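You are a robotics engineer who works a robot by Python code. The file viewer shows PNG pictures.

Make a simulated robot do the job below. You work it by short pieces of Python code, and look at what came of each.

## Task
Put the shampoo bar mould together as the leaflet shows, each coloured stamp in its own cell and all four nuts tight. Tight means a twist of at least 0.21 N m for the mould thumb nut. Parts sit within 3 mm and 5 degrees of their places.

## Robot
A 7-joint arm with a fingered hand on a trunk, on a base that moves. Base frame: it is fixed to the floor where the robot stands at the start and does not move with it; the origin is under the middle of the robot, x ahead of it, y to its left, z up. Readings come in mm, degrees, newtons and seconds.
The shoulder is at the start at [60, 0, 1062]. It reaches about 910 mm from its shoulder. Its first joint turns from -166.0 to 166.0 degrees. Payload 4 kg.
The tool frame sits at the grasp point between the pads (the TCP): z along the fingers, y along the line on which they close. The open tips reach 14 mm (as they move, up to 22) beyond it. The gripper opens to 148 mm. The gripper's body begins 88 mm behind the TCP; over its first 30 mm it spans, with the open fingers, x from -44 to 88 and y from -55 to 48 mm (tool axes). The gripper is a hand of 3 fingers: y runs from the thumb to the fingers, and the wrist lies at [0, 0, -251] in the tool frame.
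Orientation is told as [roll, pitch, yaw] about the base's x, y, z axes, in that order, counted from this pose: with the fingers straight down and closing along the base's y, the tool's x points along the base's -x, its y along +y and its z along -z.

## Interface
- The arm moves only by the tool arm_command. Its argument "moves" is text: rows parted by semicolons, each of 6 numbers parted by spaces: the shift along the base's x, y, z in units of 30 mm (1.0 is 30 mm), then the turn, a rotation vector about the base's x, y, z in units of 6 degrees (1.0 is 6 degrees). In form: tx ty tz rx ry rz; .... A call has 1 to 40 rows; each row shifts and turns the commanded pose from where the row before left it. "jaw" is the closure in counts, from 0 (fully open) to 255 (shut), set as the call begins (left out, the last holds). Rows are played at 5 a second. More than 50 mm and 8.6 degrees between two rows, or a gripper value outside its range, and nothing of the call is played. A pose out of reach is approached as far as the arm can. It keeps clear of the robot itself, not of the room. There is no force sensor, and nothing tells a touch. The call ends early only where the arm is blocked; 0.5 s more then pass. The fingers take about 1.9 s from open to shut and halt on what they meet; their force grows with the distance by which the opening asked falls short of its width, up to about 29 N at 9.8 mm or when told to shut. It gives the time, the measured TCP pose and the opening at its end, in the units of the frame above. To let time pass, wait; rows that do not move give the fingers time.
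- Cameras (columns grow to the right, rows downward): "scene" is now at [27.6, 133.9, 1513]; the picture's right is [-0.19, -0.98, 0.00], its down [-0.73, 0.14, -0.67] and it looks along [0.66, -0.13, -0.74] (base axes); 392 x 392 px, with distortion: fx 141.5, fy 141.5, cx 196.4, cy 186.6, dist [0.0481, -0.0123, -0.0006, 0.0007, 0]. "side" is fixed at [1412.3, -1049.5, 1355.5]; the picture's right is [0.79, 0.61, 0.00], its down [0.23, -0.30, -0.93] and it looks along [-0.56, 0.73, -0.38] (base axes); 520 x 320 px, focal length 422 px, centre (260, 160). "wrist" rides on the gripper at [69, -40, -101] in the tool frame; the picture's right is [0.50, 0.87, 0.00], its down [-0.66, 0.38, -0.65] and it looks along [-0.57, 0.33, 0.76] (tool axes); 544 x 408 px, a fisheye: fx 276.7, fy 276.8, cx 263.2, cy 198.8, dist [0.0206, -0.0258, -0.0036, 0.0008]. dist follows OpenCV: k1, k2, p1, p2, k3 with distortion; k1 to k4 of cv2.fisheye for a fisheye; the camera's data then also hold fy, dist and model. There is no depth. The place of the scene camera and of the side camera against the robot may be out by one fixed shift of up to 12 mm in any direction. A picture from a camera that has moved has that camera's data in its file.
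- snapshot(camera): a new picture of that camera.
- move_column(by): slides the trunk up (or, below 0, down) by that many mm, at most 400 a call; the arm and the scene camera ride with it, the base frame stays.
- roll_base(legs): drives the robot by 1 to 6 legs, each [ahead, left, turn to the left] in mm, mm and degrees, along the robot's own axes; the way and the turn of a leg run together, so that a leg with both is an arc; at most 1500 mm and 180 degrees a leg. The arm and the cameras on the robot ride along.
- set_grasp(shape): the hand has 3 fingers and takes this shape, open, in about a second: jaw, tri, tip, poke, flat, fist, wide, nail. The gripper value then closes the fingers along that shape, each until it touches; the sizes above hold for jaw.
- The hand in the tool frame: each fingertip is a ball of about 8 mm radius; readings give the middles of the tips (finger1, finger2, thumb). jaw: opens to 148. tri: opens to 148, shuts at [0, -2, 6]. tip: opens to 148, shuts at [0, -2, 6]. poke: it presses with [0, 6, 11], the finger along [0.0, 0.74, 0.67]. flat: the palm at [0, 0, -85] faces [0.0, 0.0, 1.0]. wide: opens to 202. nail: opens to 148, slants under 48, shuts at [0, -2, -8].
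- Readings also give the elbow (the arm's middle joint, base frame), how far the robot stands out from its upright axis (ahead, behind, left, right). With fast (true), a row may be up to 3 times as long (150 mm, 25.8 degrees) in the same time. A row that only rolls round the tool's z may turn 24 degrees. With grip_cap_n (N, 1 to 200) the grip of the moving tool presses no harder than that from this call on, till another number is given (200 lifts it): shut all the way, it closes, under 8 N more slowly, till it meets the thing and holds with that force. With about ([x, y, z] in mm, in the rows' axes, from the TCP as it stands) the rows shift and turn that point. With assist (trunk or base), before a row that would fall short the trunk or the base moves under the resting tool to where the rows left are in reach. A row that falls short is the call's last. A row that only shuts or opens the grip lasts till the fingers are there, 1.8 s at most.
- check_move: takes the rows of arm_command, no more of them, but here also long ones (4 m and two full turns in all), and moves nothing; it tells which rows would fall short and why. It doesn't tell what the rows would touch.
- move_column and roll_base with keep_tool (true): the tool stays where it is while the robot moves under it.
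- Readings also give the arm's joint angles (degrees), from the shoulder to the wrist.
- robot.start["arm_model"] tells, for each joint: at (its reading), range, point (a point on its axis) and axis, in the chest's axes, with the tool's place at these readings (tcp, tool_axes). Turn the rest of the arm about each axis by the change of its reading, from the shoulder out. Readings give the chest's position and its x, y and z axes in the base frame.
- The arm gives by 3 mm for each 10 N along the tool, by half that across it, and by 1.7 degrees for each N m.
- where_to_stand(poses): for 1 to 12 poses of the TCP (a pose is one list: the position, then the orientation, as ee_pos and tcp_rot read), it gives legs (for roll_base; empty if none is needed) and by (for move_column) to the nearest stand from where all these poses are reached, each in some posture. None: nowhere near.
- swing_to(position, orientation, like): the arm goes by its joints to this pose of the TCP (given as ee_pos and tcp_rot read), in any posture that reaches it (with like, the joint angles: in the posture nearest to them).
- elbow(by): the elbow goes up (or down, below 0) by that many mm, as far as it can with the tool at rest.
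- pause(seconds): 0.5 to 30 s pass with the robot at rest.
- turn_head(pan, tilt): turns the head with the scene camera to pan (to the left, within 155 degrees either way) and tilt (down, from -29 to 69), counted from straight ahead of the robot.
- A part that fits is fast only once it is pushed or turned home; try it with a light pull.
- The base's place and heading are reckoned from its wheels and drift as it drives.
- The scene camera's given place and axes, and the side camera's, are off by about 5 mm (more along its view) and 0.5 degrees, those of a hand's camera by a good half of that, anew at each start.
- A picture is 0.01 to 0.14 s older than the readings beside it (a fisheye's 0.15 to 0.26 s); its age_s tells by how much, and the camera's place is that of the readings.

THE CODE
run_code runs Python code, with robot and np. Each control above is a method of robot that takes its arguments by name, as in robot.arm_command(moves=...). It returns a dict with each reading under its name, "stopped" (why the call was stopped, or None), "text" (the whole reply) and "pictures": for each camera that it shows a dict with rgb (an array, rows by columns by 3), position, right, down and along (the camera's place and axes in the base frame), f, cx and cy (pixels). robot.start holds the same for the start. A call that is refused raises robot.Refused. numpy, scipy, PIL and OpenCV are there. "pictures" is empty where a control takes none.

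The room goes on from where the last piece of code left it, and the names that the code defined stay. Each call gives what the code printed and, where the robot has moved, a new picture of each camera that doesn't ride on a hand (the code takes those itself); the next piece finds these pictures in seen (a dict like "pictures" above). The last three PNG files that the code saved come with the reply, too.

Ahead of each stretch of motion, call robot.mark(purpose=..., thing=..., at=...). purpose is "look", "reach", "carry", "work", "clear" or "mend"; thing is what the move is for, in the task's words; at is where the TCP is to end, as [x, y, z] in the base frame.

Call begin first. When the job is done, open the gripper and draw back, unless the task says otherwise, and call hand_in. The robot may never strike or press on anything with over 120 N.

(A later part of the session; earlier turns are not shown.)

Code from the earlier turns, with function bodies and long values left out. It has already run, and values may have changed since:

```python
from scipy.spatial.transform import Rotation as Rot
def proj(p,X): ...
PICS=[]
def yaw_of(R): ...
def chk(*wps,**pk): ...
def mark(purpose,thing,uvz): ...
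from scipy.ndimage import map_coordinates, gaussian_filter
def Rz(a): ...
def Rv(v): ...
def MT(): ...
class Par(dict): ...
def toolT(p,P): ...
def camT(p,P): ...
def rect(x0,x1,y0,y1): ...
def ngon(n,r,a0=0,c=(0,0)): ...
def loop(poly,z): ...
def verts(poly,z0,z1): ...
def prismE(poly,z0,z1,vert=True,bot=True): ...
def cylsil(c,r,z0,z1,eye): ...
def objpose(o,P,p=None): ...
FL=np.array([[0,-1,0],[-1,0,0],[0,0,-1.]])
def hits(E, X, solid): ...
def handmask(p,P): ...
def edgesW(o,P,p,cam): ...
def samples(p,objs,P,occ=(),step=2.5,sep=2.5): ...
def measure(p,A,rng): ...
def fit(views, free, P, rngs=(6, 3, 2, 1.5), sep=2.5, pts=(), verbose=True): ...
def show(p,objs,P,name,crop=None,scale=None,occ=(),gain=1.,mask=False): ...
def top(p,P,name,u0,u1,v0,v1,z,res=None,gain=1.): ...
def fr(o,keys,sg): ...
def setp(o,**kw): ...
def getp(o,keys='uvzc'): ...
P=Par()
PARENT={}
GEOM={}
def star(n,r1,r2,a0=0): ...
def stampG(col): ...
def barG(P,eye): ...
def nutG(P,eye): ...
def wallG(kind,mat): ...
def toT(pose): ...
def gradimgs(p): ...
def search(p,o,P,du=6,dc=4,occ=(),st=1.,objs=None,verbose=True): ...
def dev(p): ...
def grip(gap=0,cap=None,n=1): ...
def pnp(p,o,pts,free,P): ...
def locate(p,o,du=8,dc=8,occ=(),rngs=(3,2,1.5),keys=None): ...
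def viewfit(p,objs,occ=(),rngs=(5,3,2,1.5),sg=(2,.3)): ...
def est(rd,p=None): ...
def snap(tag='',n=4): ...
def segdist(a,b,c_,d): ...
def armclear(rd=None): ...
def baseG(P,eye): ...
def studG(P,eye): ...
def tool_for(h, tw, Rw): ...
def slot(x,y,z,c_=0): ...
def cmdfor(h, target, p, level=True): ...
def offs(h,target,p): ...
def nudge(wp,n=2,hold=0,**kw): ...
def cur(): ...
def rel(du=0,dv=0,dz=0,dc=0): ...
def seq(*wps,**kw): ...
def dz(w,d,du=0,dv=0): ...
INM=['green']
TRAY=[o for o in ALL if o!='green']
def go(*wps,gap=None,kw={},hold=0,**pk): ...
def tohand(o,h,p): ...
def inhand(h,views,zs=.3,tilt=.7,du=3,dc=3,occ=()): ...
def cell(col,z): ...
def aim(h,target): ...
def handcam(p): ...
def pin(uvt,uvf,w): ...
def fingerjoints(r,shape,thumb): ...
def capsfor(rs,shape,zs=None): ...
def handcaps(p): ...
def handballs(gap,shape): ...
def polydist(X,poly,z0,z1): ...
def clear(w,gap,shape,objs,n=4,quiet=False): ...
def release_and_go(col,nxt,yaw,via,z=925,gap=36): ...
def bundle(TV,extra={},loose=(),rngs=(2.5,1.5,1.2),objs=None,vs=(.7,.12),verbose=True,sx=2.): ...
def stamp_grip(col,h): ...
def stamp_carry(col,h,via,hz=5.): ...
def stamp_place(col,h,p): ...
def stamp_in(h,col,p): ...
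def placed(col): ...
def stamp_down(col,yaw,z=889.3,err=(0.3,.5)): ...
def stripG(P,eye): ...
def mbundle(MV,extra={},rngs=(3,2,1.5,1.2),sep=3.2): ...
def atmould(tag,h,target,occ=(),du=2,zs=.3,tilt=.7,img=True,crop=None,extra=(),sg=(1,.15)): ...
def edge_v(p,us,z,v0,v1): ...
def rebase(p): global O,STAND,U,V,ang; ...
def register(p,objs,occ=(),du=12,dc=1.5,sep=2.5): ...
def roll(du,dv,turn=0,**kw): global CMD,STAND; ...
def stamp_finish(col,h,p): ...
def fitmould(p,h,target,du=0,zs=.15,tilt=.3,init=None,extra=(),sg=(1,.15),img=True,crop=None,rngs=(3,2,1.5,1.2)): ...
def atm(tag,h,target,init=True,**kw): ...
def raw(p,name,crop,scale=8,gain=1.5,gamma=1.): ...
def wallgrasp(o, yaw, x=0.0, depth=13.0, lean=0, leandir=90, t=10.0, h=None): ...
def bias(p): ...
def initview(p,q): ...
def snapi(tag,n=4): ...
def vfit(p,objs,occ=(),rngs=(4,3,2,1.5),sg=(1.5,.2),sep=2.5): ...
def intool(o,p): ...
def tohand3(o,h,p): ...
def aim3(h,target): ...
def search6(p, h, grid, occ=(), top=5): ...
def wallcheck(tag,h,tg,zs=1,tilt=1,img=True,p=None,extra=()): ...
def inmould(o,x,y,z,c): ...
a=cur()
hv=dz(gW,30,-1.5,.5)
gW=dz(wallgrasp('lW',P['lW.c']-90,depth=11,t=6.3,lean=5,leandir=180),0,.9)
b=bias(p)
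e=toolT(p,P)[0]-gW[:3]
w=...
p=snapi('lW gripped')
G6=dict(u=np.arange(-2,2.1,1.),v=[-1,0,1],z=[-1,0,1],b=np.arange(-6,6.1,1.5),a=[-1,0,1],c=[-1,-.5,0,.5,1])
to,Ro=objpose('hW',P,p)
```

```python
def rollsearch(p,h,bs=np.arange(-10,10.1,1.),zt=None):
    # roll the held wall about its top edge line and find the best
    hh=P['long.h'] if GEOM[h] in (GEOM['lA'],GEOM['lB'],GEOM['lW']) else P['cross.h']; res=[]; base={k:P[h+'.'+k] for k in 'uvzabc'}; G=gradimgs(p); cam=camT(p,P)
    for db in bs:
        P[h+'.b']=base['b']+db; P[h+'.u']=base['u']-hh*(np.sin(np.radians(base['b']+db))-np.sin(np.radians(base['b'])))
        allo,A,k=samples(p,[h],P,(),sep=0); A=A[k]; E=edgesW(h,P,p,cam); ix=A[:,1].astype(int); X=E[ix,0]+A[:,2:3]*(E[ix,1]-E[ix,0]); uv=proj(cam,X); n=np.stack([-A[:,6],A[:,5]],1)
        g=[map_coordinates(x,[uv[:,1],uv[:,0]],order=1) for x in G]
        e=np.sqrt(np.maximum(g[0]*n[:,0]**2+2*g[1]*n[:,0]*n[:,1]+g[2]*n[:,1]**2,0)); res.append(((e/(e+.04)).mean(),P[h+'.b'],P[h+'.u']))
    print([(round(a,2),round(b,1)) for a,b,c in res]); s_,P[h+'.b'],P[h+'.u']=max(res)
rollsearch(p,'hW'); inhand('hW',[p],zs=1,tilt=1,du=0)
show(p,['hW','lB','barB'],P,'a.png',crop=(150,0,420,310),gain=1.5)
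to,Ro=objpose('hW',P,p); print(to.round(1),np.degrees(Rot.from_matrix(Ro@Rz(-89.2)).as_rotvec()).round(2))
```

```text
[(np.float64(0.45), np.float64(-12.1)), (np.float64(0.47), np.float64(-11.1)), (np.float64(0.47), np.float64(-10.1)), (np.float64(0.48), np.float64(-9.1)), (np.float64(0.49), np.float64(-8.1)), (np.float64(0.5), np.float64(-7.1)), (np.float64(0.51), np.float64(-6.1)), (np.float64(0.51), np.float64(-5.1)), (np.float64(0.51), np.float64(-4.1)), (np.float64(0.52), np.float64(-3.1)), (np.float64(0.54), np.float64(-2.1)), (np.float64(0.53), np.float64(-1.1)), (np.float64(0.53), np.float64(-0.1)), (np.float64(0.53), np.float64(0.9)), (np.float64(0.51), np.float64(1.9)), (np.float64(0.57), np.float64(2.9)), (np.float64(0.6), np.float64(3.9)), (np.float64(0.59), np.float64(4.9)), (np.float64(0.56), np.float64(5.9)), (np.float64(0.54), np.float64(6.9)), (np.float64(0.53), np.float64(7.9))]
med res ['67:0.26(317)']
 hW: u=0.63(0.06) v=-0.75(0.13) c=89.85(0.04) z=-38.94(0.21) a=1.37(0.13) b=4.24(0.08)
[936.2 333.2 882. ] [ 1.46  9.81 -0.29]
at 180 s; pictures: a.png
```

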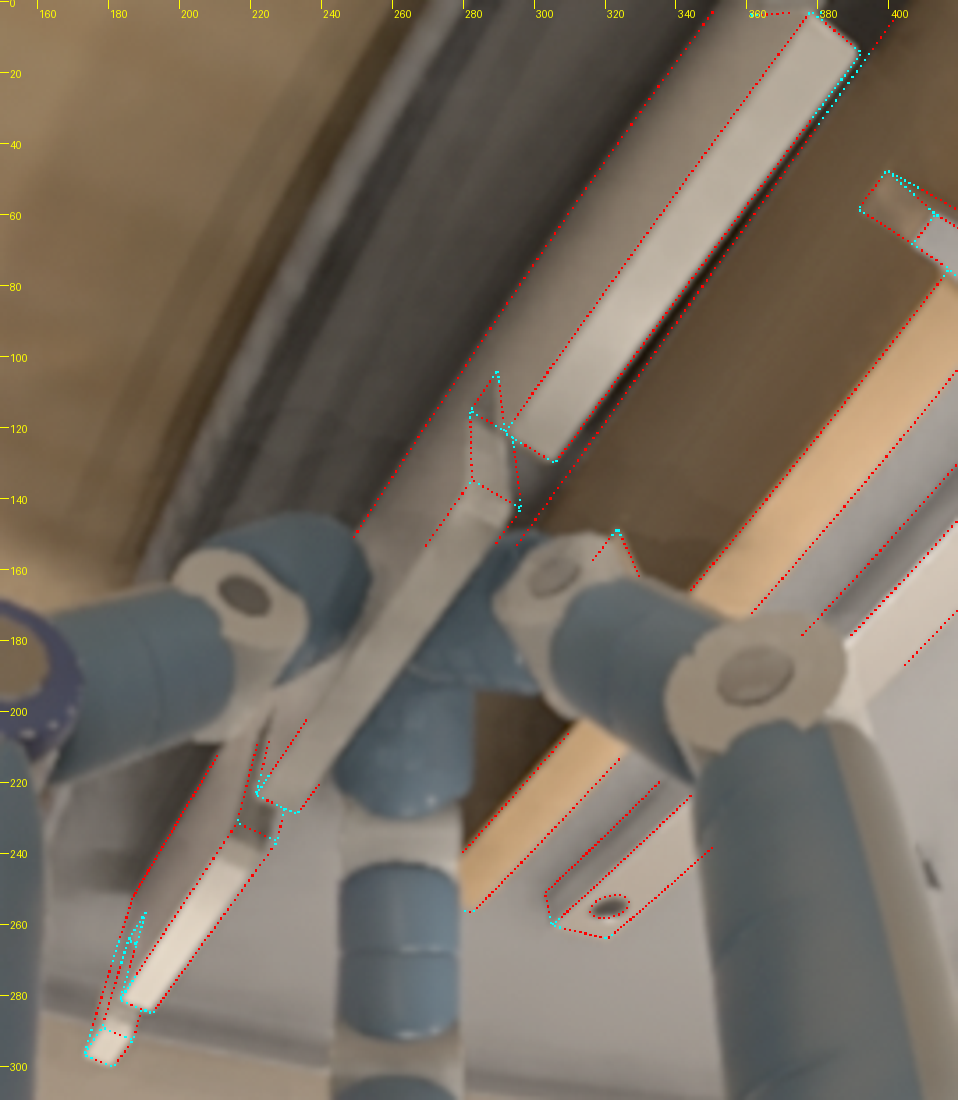

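```python
raw(PICS[66],'a.png',(350,30,450,110),11,1.8,.8)
raw(PICS[66],'b.png',(260,90,330,160),14,2.2,.8)
raw(PICS[56],'c.png',(250,90,320,160),14,1.8,.8)
```

```text
at 180 s; pictures: a.png, b.png, c.png
```

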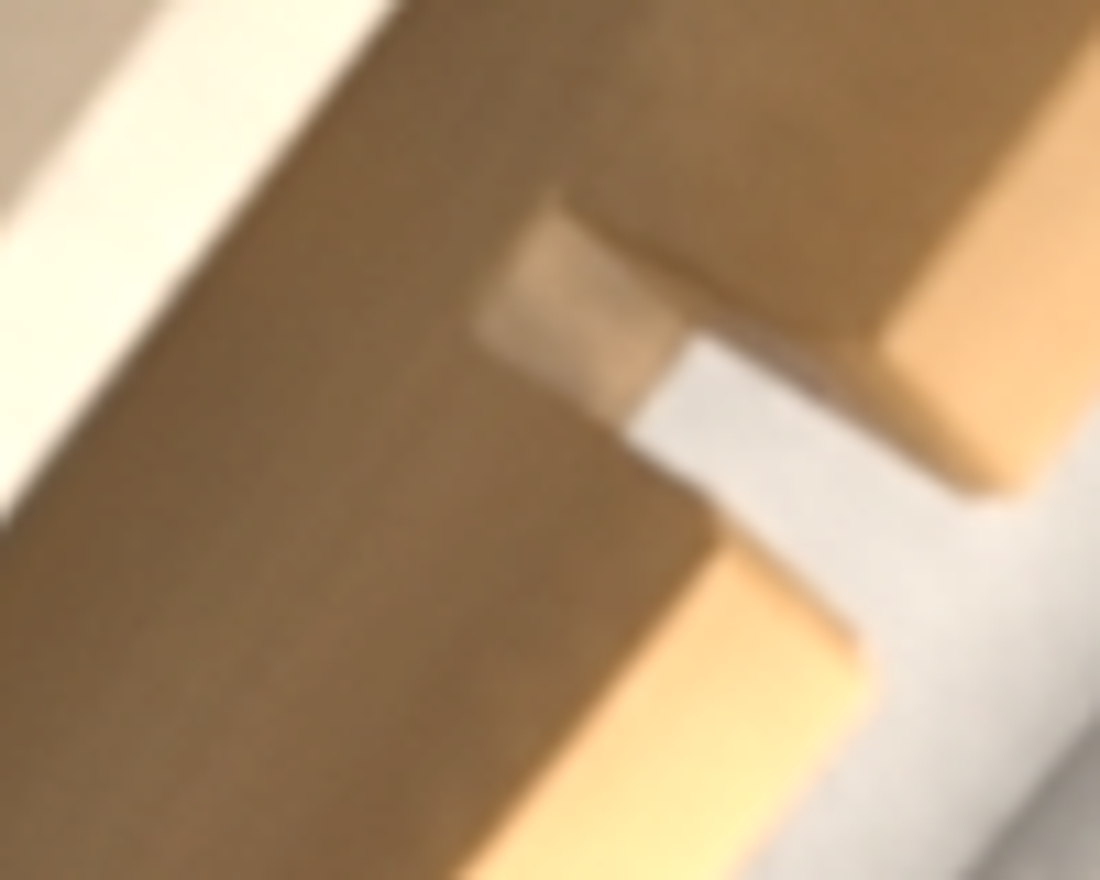

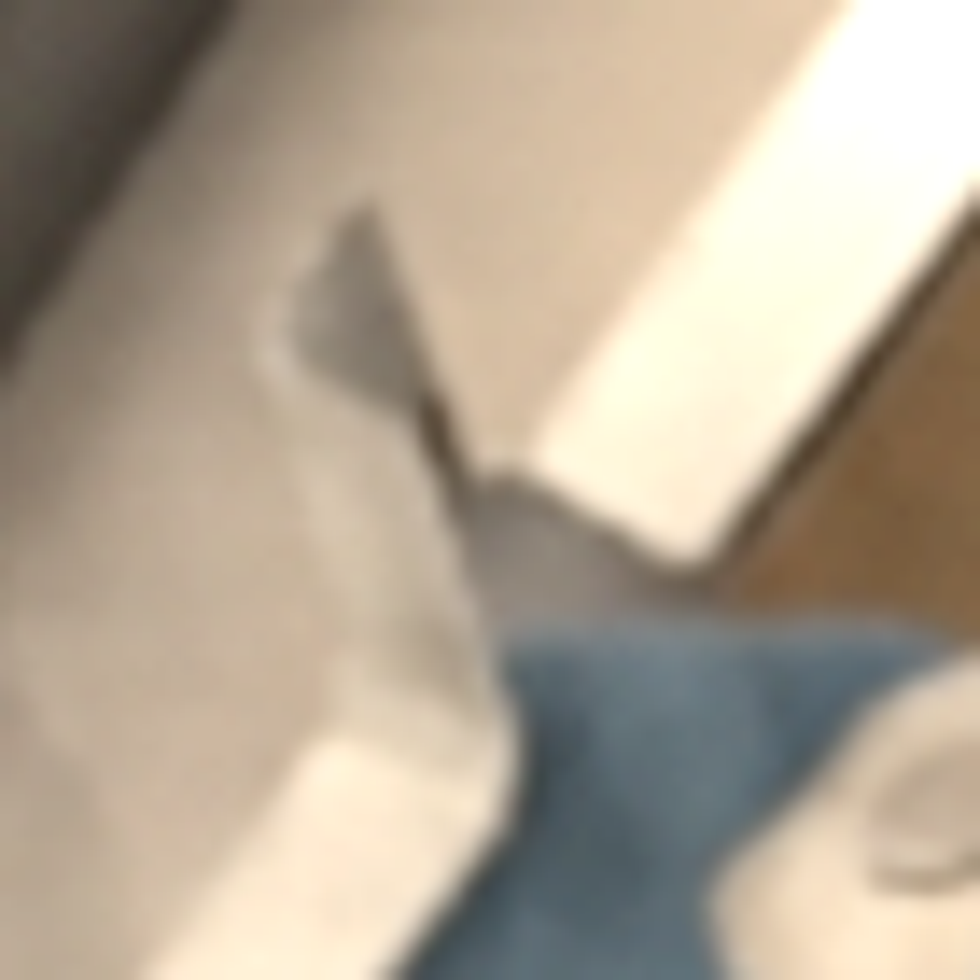

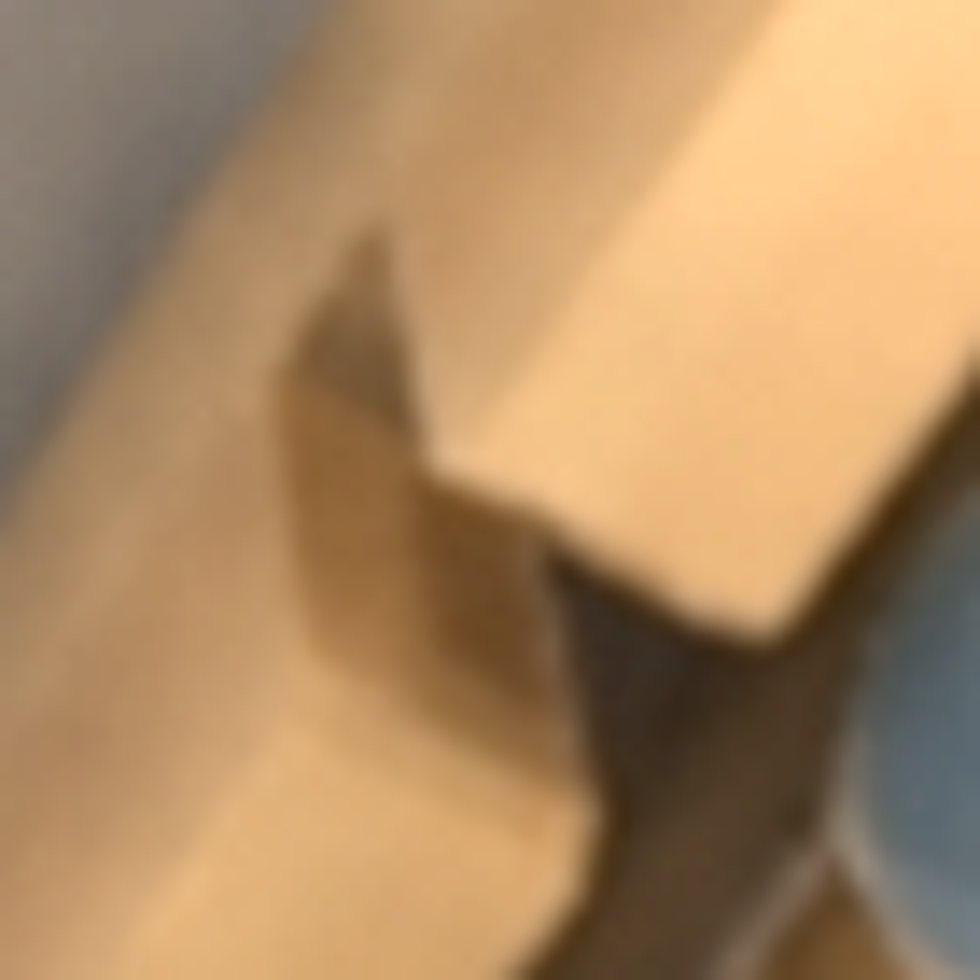

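```python
def wallG2(kind,mat):
    def g(P,eye):
        l=P[kind+'.l']/2; h=P[kind+'.h']; w=P['wall.'+mat]/2; sl=P[kind+'.sd']; ww=P[kind+'.sw']/2; wn=P[kind+'.sn']/2; so=P[kind+'.so']; ch=P[kind+'.ch']; cz=P[kind+'.cz']
        S=[(-so,ww),(-P['long.si'],wn),(P['long.si'],wn),(so,ww)] if kind=='long' else [(-so,ww),(0,wn),(so,ww)]
        ze,zs,zc=(h,h-sl,h-cz) if kind=='long' else (0,sl,cz); zo=h-ze
        pr=[(-l,zo),(-l,ze)]; sol=[]; x=-l; xc=-l
        for c_,hw in S:
            pr+=[(c_-hw-ch,ze),(c_-hw,zc),(c_-hw,zs),(c_+hw,zs),(c_+hw,zc),(c_+hw+ch,ze)]
            sol+=[(rect(x,c_-hw,-w,w),min(zo,zc),max(zo,zc)),(rect(xc,c_-hw-ch,-w,w),0,h)]; x=c_+hw; xc=x+ch
        pr+=[(l,ze),(l,zo)]; sol+=[(rect(x,l,-w,w),min(zo,zc),max(zo,zc)),(rect(xc,l,-w,w),0,h),(rect(-l,l,-w,w),min(zo,zs),max(zo,zs))]
        pr=np.array(pr); A=np.c_[pr[:,0],np.full(len(pr),-w),pr[:,1]]; B_=A+[0,2*w,0]
        return np.concatenate([np.stack([A,np.roll(A,-1,0)],1),np.stack([B_,np.roll(B_,-1,0)],1),np.stack([A,B_],1)]),sol
    return g
for k in ('long','cross'): P[k+'.ch']=1.6; P[k+'.cz']=1.8
GL={'wood':wallG2('long','wood'),'white':wallG2('long','white')}; GC={'wood':wallG2('cross','wood'),'white':wallG2('cross','white')}
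for o in ('lA','lB','hA'): GEOM[o]=GL['wood']
for o in ('lW','hW'): GEOM[o]=GL['white']
for o in ('c1','c4'): GEOM[o]=GC['wood']
for o in ('c2','c3'): GEOM[o]=GC['white']
GEOM['lA0']=GL['wood']; PARENT['lA0']=PARENT['lB']; setp('lA0',u=717.09,v=472.22,c=.71)
Q=Par(P); Q['long.sn']=7.2; Q['long.sw']=11.2
free={}
for i in (55,56,64,65,66): free.update({**fr('v%d'%i,'uvz',1.),**fr('v%d'%i,'abc',.15)})
free.update({**fr('lA0','uvc',1),**fr('lB','uvc',.5),**fr('lW','uvc',.5)})
free.update({k:.7 for k in ('long.l','long.so','long.si','long.h','long.sw','long.sn','long.sd','wall.wood','wall.white','long.ch','long.cz','bar.w','bar.hr','bar.t','bar.hs','bar.l')})
fit([(PICS[i],['lA0','nut3','c4','barB'],()) for i in (55,56)]+[(PICS[i],['lW','lB','barB'],()) for i in (64,65,66)],free,Q,rngs=(2,1.5,1.2),sep=1.8)
show(PICS[66],['lW','lB','barB'],Q,'a.png',crop=(250,0,450,160),gain=1.6)
show(PICS[66],['lW','lB','barB'],Q,'b.png',crop=(160,180,340,310),gain=1.6)
```

```text
med res ['55:0.14(639)', '56:0.17(717)', '64:0.10(830)', '65:0.12(938)', '66:0.25(948)']
 v55: u=2.54(0.11) v=-0.34(0.10) z=0.25(0.19) a=-0.21(0.06) b=0.01(0.06) c=-0.23(0.05)
 v56: u=2.64(0.09) v=-0.82(0.07) z=0.38(0.14) a=-0.24(0.05) b=0.02(0.05) c=-0.18(0.06)
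 v64: u=3.16(0.19) v=-0.48(0.19) z=0.39(0.19) a=-0.06(0.06) b=0.08(0.06) c=0.21(0.05)
 v65: u=2.09(0.18) v=-1.11(0.17) z=0.18(0.16) a=-0.08(0.05) b=0.12(0.06) c=0.14(0.05)
 v66: u=2.69(0.17) v=-1.01(0.16) z=-0.03(0.15) a=0.10(0.05) b=0.22(0.06) c=0.09(0.05)
 lA0: u=717.30(0.10) v=472.35(0.10) c=0.69(0.06)
 lB: u=909.17(0.10) v=280.68(0.14) c=90.87(0.03)
 lW: u=942.59(0.13) v=332.93(0.16) c=89.22(0.03)
 long: l=236.22(0.50) so=98.45(0.13) si=32.20(0.05) h=45.02(0.10) sw=10.81(0.16) sn=7.03(0.07) sd=22.74(0.14)
 wall: wood=10.24(0.03) white=6.24(0.03)
 long: ch=1.47(0.06) cz=2.38(0.13)
 bar: w=18.06(0.07) hr=4.55(0.10) t=9.84(0.06) hs=188.79(0.30) l=212.70(0.27)
at 180 s; pictures: a.png, b.png
```

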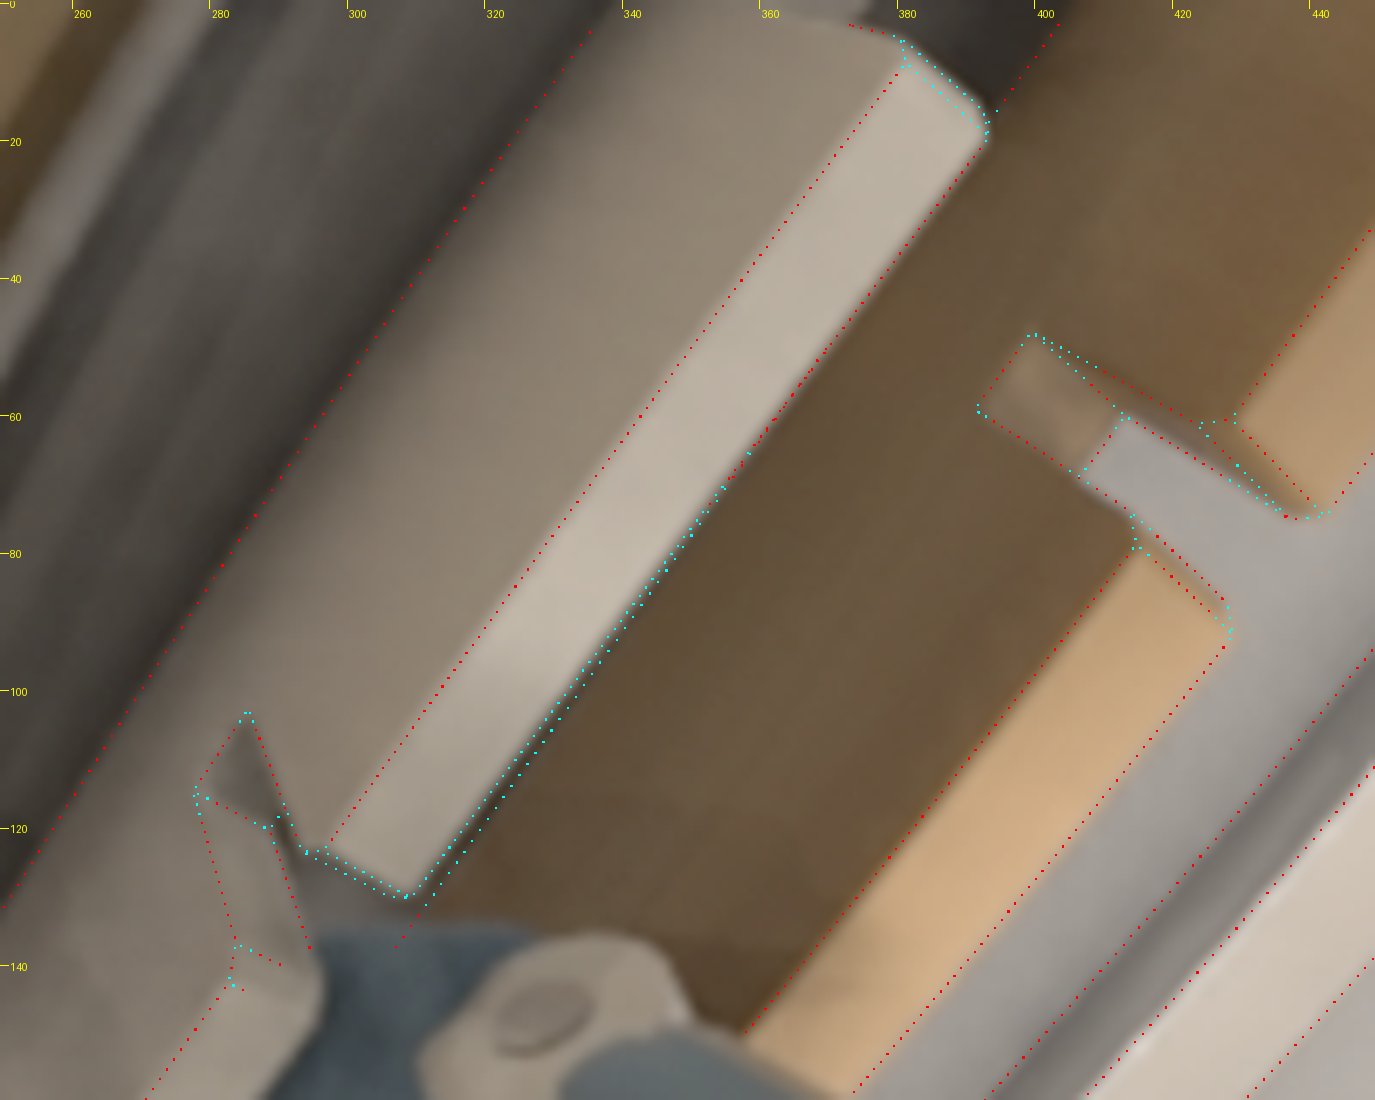

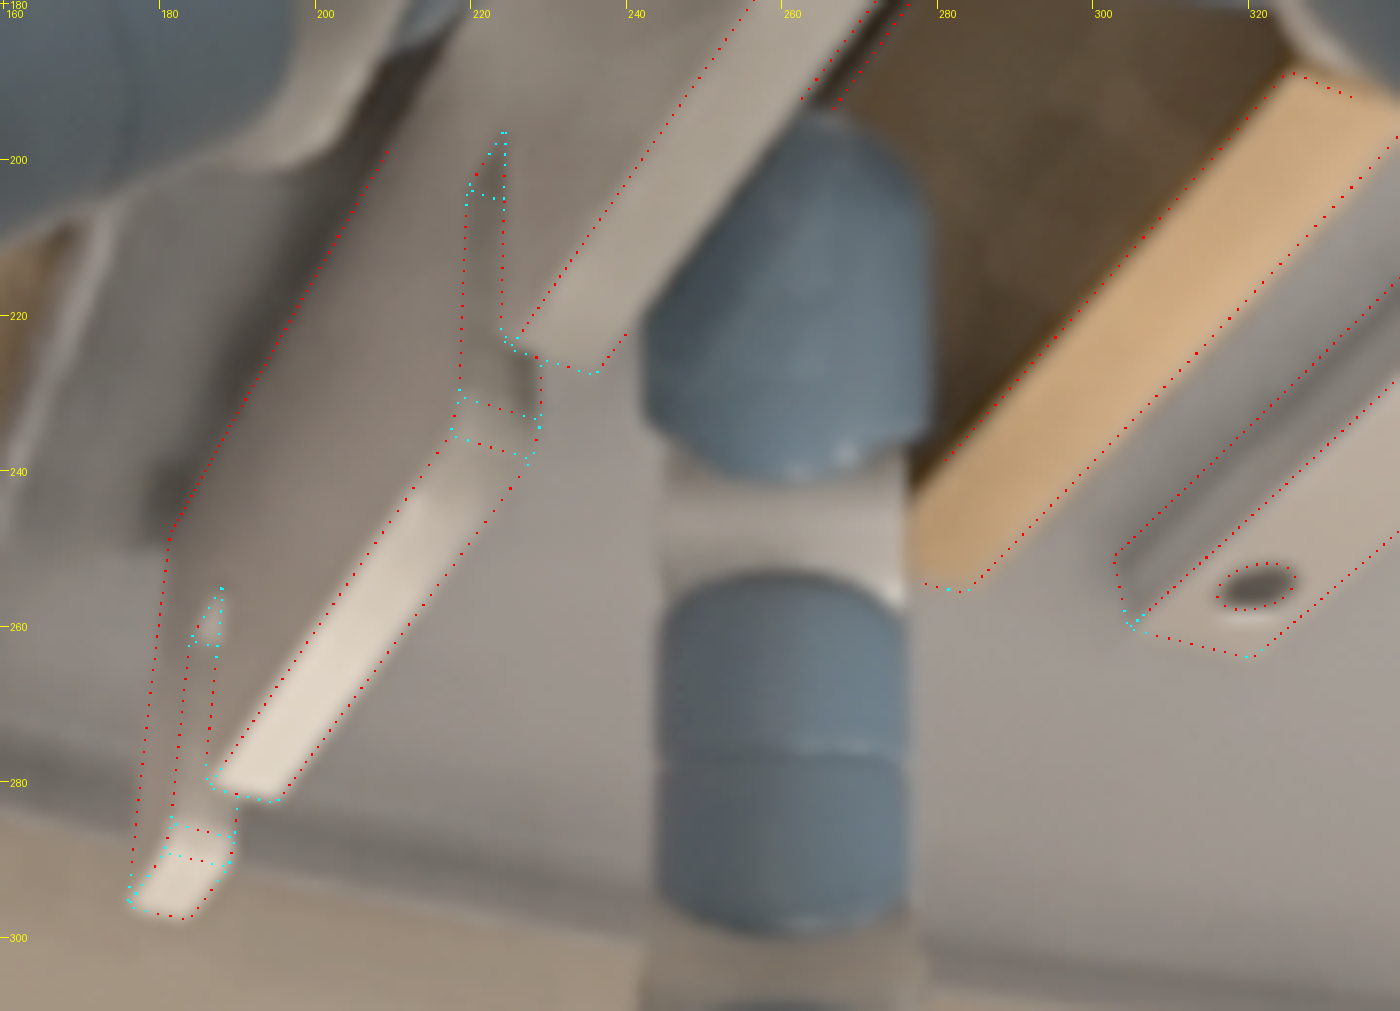

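```python
for k in list(free): P[k]=Q[k]
P['cross.ch']=P['long.ch']; P['cross.cz']=P['long.cz']
inhand('hW',[p],zs=1,tilt=1,du=0)
TRAY.remove('lW')
def Rx(a): return Rv([a,0,0])
def tilted(tg,roll,z=0,x=0,y=0): return tg[0]+tg[1]@np.array([x,y,z]),tg[1]@Rx(roll)
tgW=slot(-.3,0,0); a0=P['hW.a']; P['hW.a']=0
tg=dz(aim3('hW',tilted(tgW,2.6,12)),0,-2,1.8); P['hW.a']=a0; print(np.round(tg[:3],1),yaw_of(tg[3])); clear(dz(tg,-17),36,'jaw',['studs']+INM)
a=cur(); W=[dz(a,72),(800,370,1003,-45),(620,400,1000,-88),(430,405,992,tg[3]),dz(tg,36),tg]
print(chk(*W,dz(tg,-17),blend=45))
mark('carry','long wall (white, middle)',dz(tg,-16.5)[:3])
r=go(*W,blend=45,acc=7,vend=4.5,hold=2); armclear(); print(r['fingertips'])
p=snapi('lW hover')
for x,v_ in zip('uvzabc',(1.5,-2.4,0,0.05,-.22,.07)): P['v%d.'%p['id']+x]=v_
G7=dict(u=np.arange(-2,2.1,1.),v=[-2,-1,0,1,2],z=[-2,-1,0,1],b=np.arange(-3,3.1,1.5),a=np.arange(-5,5.1,1.),c=[-1.5,-.75,0,.75,1.5])
def pivsearch(p,h,ars=np.arange(-6,6.1,1.),cs=np.arange(-2.4,2.5,.6),bs=np.arange(-4,4.1,1.),zs=(-1,0,1),us=(-1,0,1)):
    # search rotations about the grip point
    import itertools
    allo,A,k=samples(p,[h],P,(),sep=0); A=A[k]; cam=camT(p,P); G=[gaussian_filter(x,.5) for x in gradimgs(p)]
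    E=edgesW(h,P,p,cam); ix=A[:,1].astype(int); X=E[ix,0]+A[:,2:3]*(E[ix,1]-E[ix,0]); t,R=objpose(h,P,p); Xl=(X-t)@R
    tt,Rt_=toolT(p,P); piv=R.T@(tt+Rt_@[0,-5,5]-t); n=np.stack([-A[:,6],A[:,5]],1); best=(-1,); D=np.array([[0,y,z] for y in us for z in zs])
    for a_,b_,c_ in itertools.product(ars,bs,cs):
        dR=Rv([b_,a_,c_]); Y=((Xl-piv)@dR.T+piv)[None]+D[:,None]; uv=proj(cam,Y.reshape(-1,3)@R.T+t)
        g=[map_coordinates(x,[uv[:,1],uv[:,0]],order=1).reshape(len(D),-1) for x in G]
        e=np.sqrt(np.maximum(g[0]*n[:,0]**2+2*g[1]*n[:,0]*n[:,1]+g[2]*n[:,1]**2,0)); s_=(e/(e+.04)).mean(1); i=s_.argmax()
        if s_[i]>best[0]: best=(s_[i],a_,b_,c_,D[i],dR)
    print('   pivsearch',round(best[0],3),'pitch',best[1],'roll',best[2],'yaw',round(best[3],1),best[4])
    to=t+R@(piv-best[5]@piv+best[4]); Ro=R@best[5]; RH=Rt_@FL; d=RH.T@(to-tt); Rr=RH.T@Ro
    c=np.degrees(np.arctan2(Rr[1,0]-Rr[0,1],Rr[0,0]+Rr[1,1])); ab=np.degrees(Rot.from_matrix(Rr@Rz(-c)).as_rotvec())
    setp(h,u=d[0],v=d[1],z=d[2],a=ab[0],b=ab[1],c=c)
def wallcheck(tag,h,tg,zs=1,tilt=1,img=True,p=None,extra=(),piv=None,crop=(100,0,544,330)):
    p=p or snapi(tag)
    if piv is not None: pivsearch(p,h,**piv)
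    fitmould(p,h,tg,du=0,zs=zs,tilt=tilt,img=False,rngs=(4,2.5,1.5,1.2),extra=extra)
    fit([(p,[h],['base']+INM)],{**fr(h,'uvc',2),**fr(h,'z',zs),**fr(h,'ab',tilt)},P,rngs=(1.5,1.2),sep=1.8); d,e=offs(h,tg,p)
    L=P['long.l']/2 if GEOM[h] in GL.values() else P['cross.so'] if GEOM[h] in GC.values() else P['bar.hs']/2
    to,Ro=objpose(h,P,p); print('   ends (target frame)',[(tg[1].T@(to+Ro@[s*L,0,0]-tg[0])-[s*L,0,0]).round(1) for s in(-1,1)],p['rdfull']['fingertips'])
    if img: show(p,['base','studs','strip',h]+INM,P,'a.png',crop=crop,gain=1.5); raw(p,'b.png',(150,0,410,310),4,1.7,.8)
    return p,d,e
p,d,e=wallcheck('','hW',tgW,p=p,piv={})
```

```text
med res ['67:0.10(323)']
 hW: u=1.01(0.08) v=0.11(0.27) c=89.97(0.05) z=-38.48(0.30) a=0.59(0.17) b=4.04(0.08)
[252.9 406.9 950. ] -90.17721820174758
   clear [(10.0, 'blue', 'f2.2'), (13.3, 'green', 'f1.2'), (21.2, 'lA', 'f2.1'), (21.6, 'purple', 'f0.2')]
every row is in reach
fingertips at the last pose, as now bent (base frame): [[696.0, 13.0, 930.0], [705.0, 4.0, 930.0], [689.0, -4.0, 928.0]]
t 186.5 cmd [252.9 406.9 950. ] yaw -90.2 err [ 0.8  0.2 -1. ] [-0.06  0.   -0.18] gap 9.9 q [-18.0, 71.6, -29.0, 32.3, 28.4, 81.2, 19.8]  
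   elbow [ 378.  114. 1225.] axis distance to leaflet top: upper 138 fore 68 hand 185
[[5.2, 5.6, 3.0], [-7.3, 5.1, 3.5], [-0.1, -11.9, 5.1]]
  pic 68 lW hover n 4 track err [ 0.8  0.7 -1.1] [-0.05  0.01 -0.16]
   pivsearch 0.605 pitch 0.0 roll 1.0 yaw -0.6 [0 0 0]
med res ['68:0.19(900)']
 v68: u=0.88(0.07) v=-2.04(0.06) z=-0.20(0.04) a=-0.03(0.04) b=-0.16(0.03) c=0.02(0.02)
med res ['68:0.14(291)']
 hW: u=1.17(0.06) v=-0.38(0.16) c=89.54(0.05) z=-37.64(0.21) a=0.26(0.14) b=4.65(0.07)
   offset [-0.68  0.28 11.6 ] rot [ 3.13 -0.41 -0.55]
med res ['68:0.13(335)']
 hW: u=1.21(0.05) v=-0.49(0.10) c=89.56(0.04) z=-37.50(0.15) a=0.20(0.13) b=4.67(0.07)
   offset [-0.79  0.25 11.74] rot [ 3.15 -0.35 -0.54]
   ends (target frame) [array([-0.8,  1.4, 11.1]), array([-0.8, -0.9, 12.4])] [[5.2, 5.6, 3.0], [-7.3, 5.1, 3.5], [-0.1, -11.9, 5.1]]
at 187 s; pictures: scene, side, a.png, b.png
```

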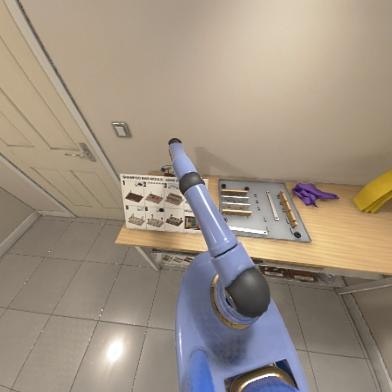

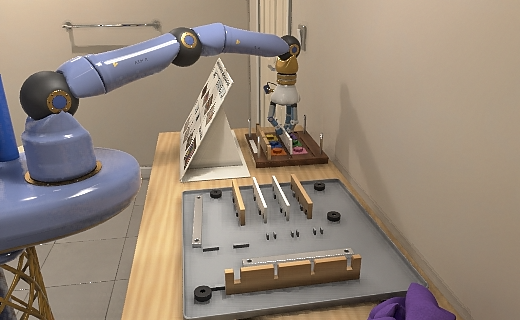

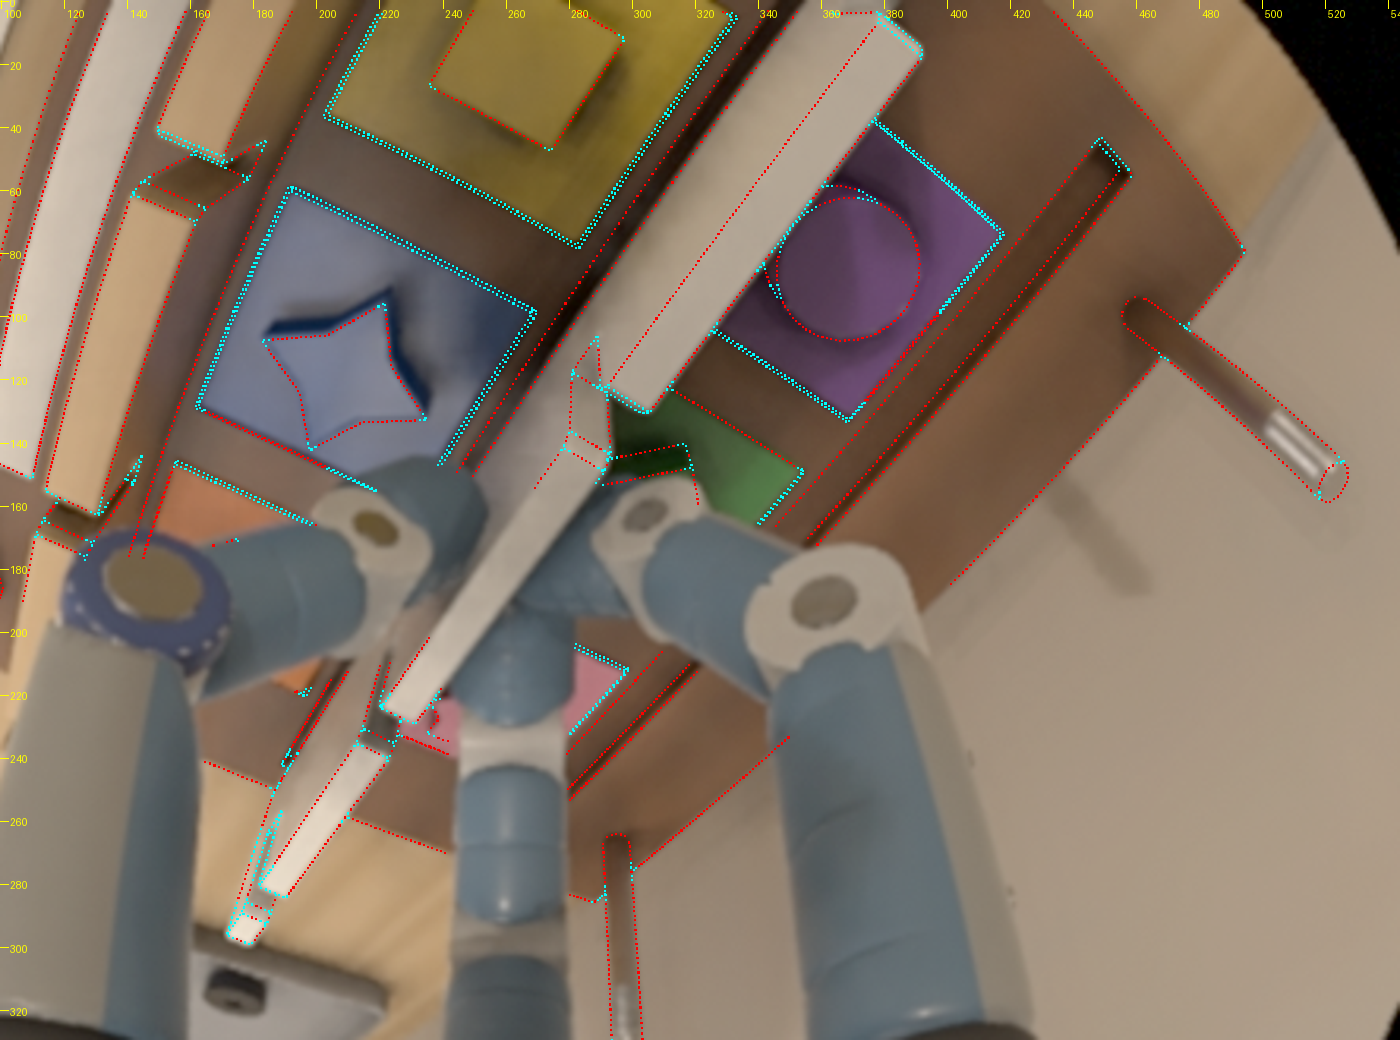

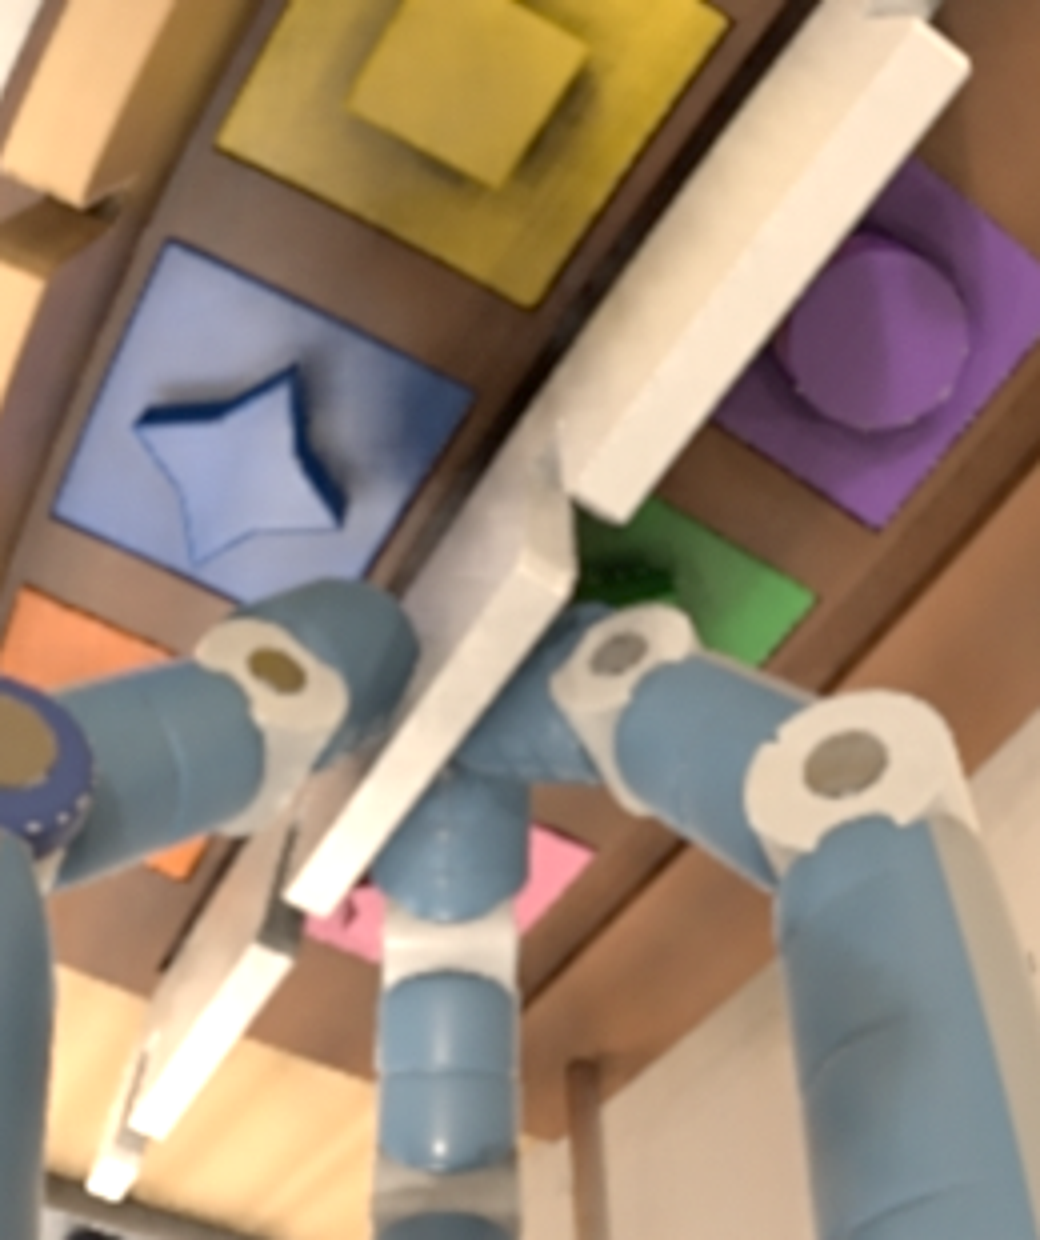

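```python
w=cmdfor('hW',tilted(tgW,0,1.8),p,level=True)
go(w,vmax=6,acc=6,vend=3,hold=2)
p,d,e=wallcheck('lW hover 2','hW',tgW,zs=.3,tilt=.3)
```

```text
t 187.6 cmd [253.6 406.7 940. ] yaw -89.6 err [ 0.2 -0.2 -1.2] [-0.06  0.   -0.12] gap 9.9 q [-18.2, 71.7, -28.8, 34.0, 28.3, 79.6, 18.9]  
  pic 69 lW hover 2 n 5 track err [ 1.3  0.4 -1.4] [-0.05 -0.02 -0.22]
med res ['69:0.22(955)']
 v69: u=0.88(0.06) v=-2.42(0.05) z=-0.27(0.04) a=0.10(0.04) b=-0.11(0.03) c=0.11(0.02)
med res ['69:0.09(297)']
 hW: u=1.01(0.06) v=-0.50(0.15) c=89.59(0.04) z=-37.52(0.18) a=0.18(0.13) b=4.88(0.07)
   offset [ 0.43 -0.44  1.36] rot [ 3.49 -0.3   0.05]
med res ['69:0.10(332)']
 hW: u=1.02(0.05) v=-0.53(0.09) c=89.58(0.04) z=-37.46(0.13) a=0.19(0.12) b=4.89(0.06)
   offset [ 0.41 -0.45  1.42] rot [ 3.5  -0.31  0.04]
   ends (target frame) [array([ 0.4, -0.5,  0.8]), array([ 0.4, -0.4,  2. ])] [[5.2, 5.6, 3.0], [-7.3, 5.1, 3.5], [-0.1, -11.9, 5.1]]
at 188 s; pictures: scene, side, a.png, b.png
```

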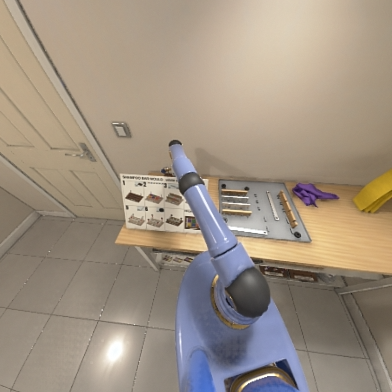

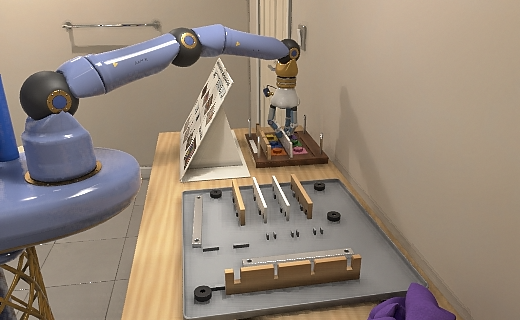

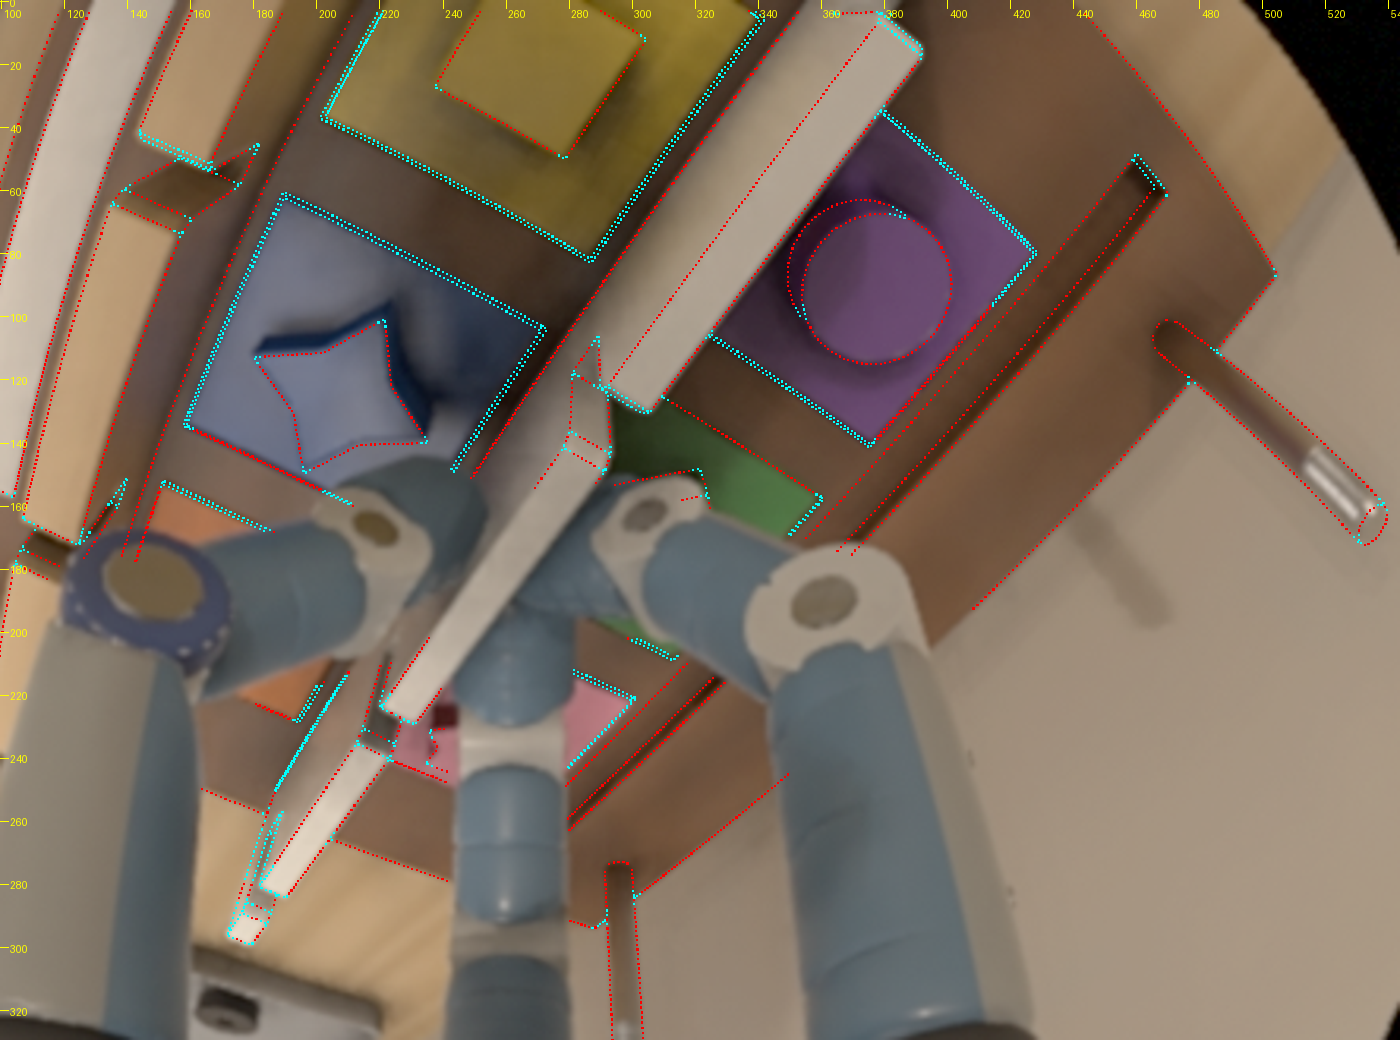

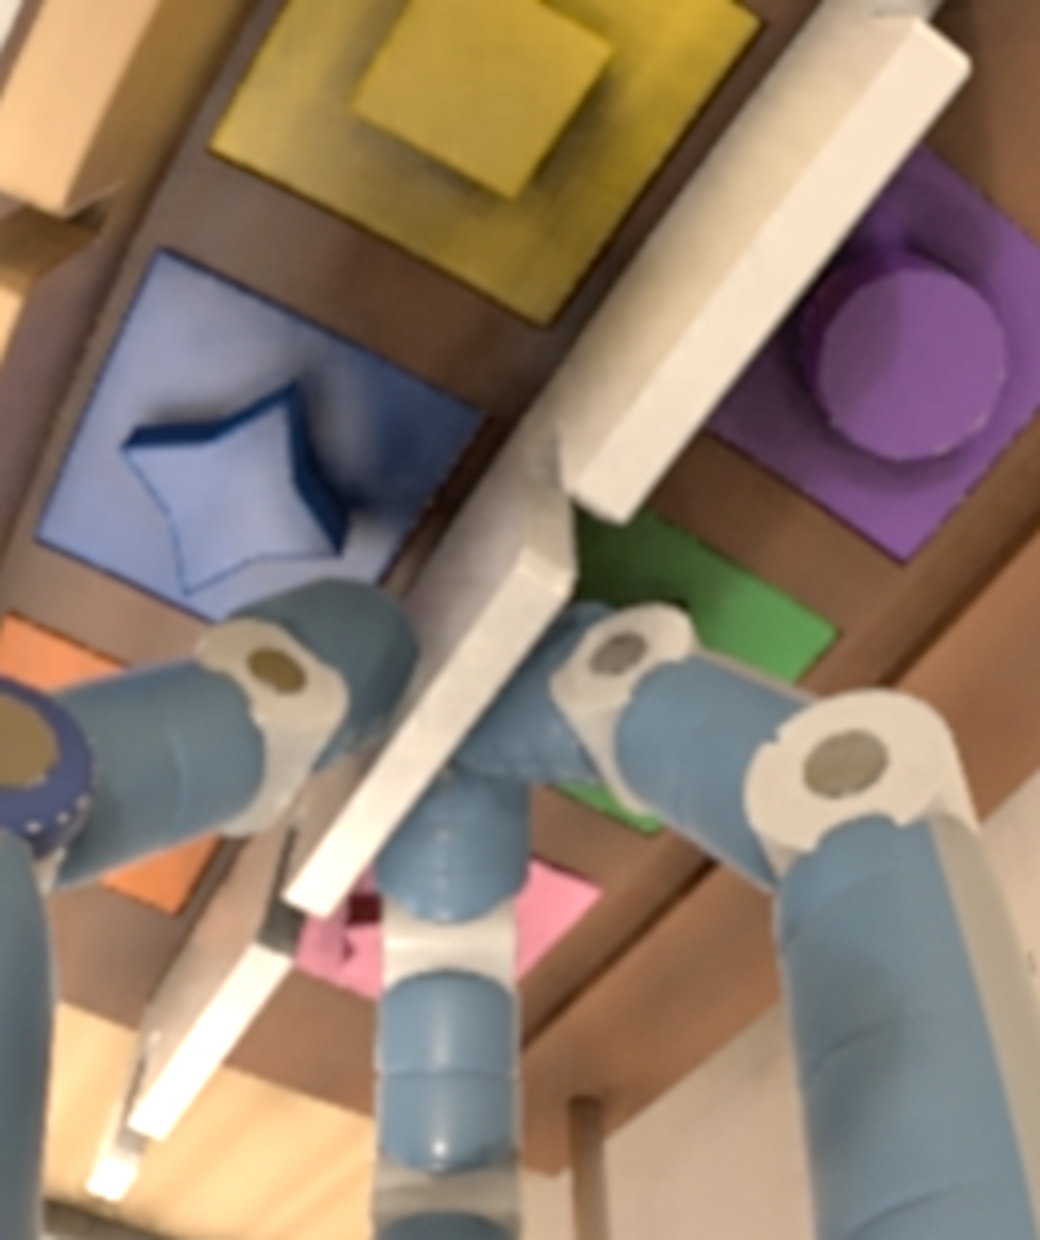

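```python
a=rel(du=-.3,dv=.6); r=seq(dz(a,-.3),dz(a,-1.8),dz(a,-3.3),dz(a,-4.8),dz(a,-6),dz(a,-6),dz(a,-6))
p,d,e=wallcheck('lW in','hW',tgW,zs=.7,tilt=.7)
```

```text
t 189.1 cmd [253.3 407.3 934. ] yaw -89.6 err [ 0.1 -1.   3.5] [ 0.14  0.1  -0.22] gap 10.2 q [-18.2, 72.0, -28.7, 33.9, 28.3, 79.2, 18.9]  
  pic 70 lW in n 5 track err [ 1.4 -0.6  3. ] [ 0.13  0.08 -0.24]
med res ['70:0.24(972)']
 v70: u=0.63(0.06) v=-1.74(0.06) z=-0.55(0.04) a=0.18(0.04) b=-0.09(0.03) c=0.19(0.02)
med res ['70:0.07(242)']
 hW: u=0.56(0.08) v=-0.54(0.19) c=89.93(0.05) z=-36.87(0.23) a=0.15(0.15) b=5.88(0.09)
   offset [-0.13  0.54  0.08] rot [ 4.75 -0.15  0.45]
med res ['70:0.08(299)']
 hW: u=0.59(0.06) v=-0.70(0.10) c=89.95(0.04) z=-36.55(0.14) a=0.08(0.13) b=5.98(0.08)
   offset [-0.3   0.51  0.41] rot [ 4.86 -0.08  0.48]
   ends (target frame) [array([-0.3, -0.5,  0.2]), array([-0.3,  1.5,  0.6])] [[5.2, 5.6, 3.0], [-6.8, 5.2, 2.8], [-0.1, -11.9, 5.1]]
at 189 s; pictures: scene, side, a.png, b.png
```

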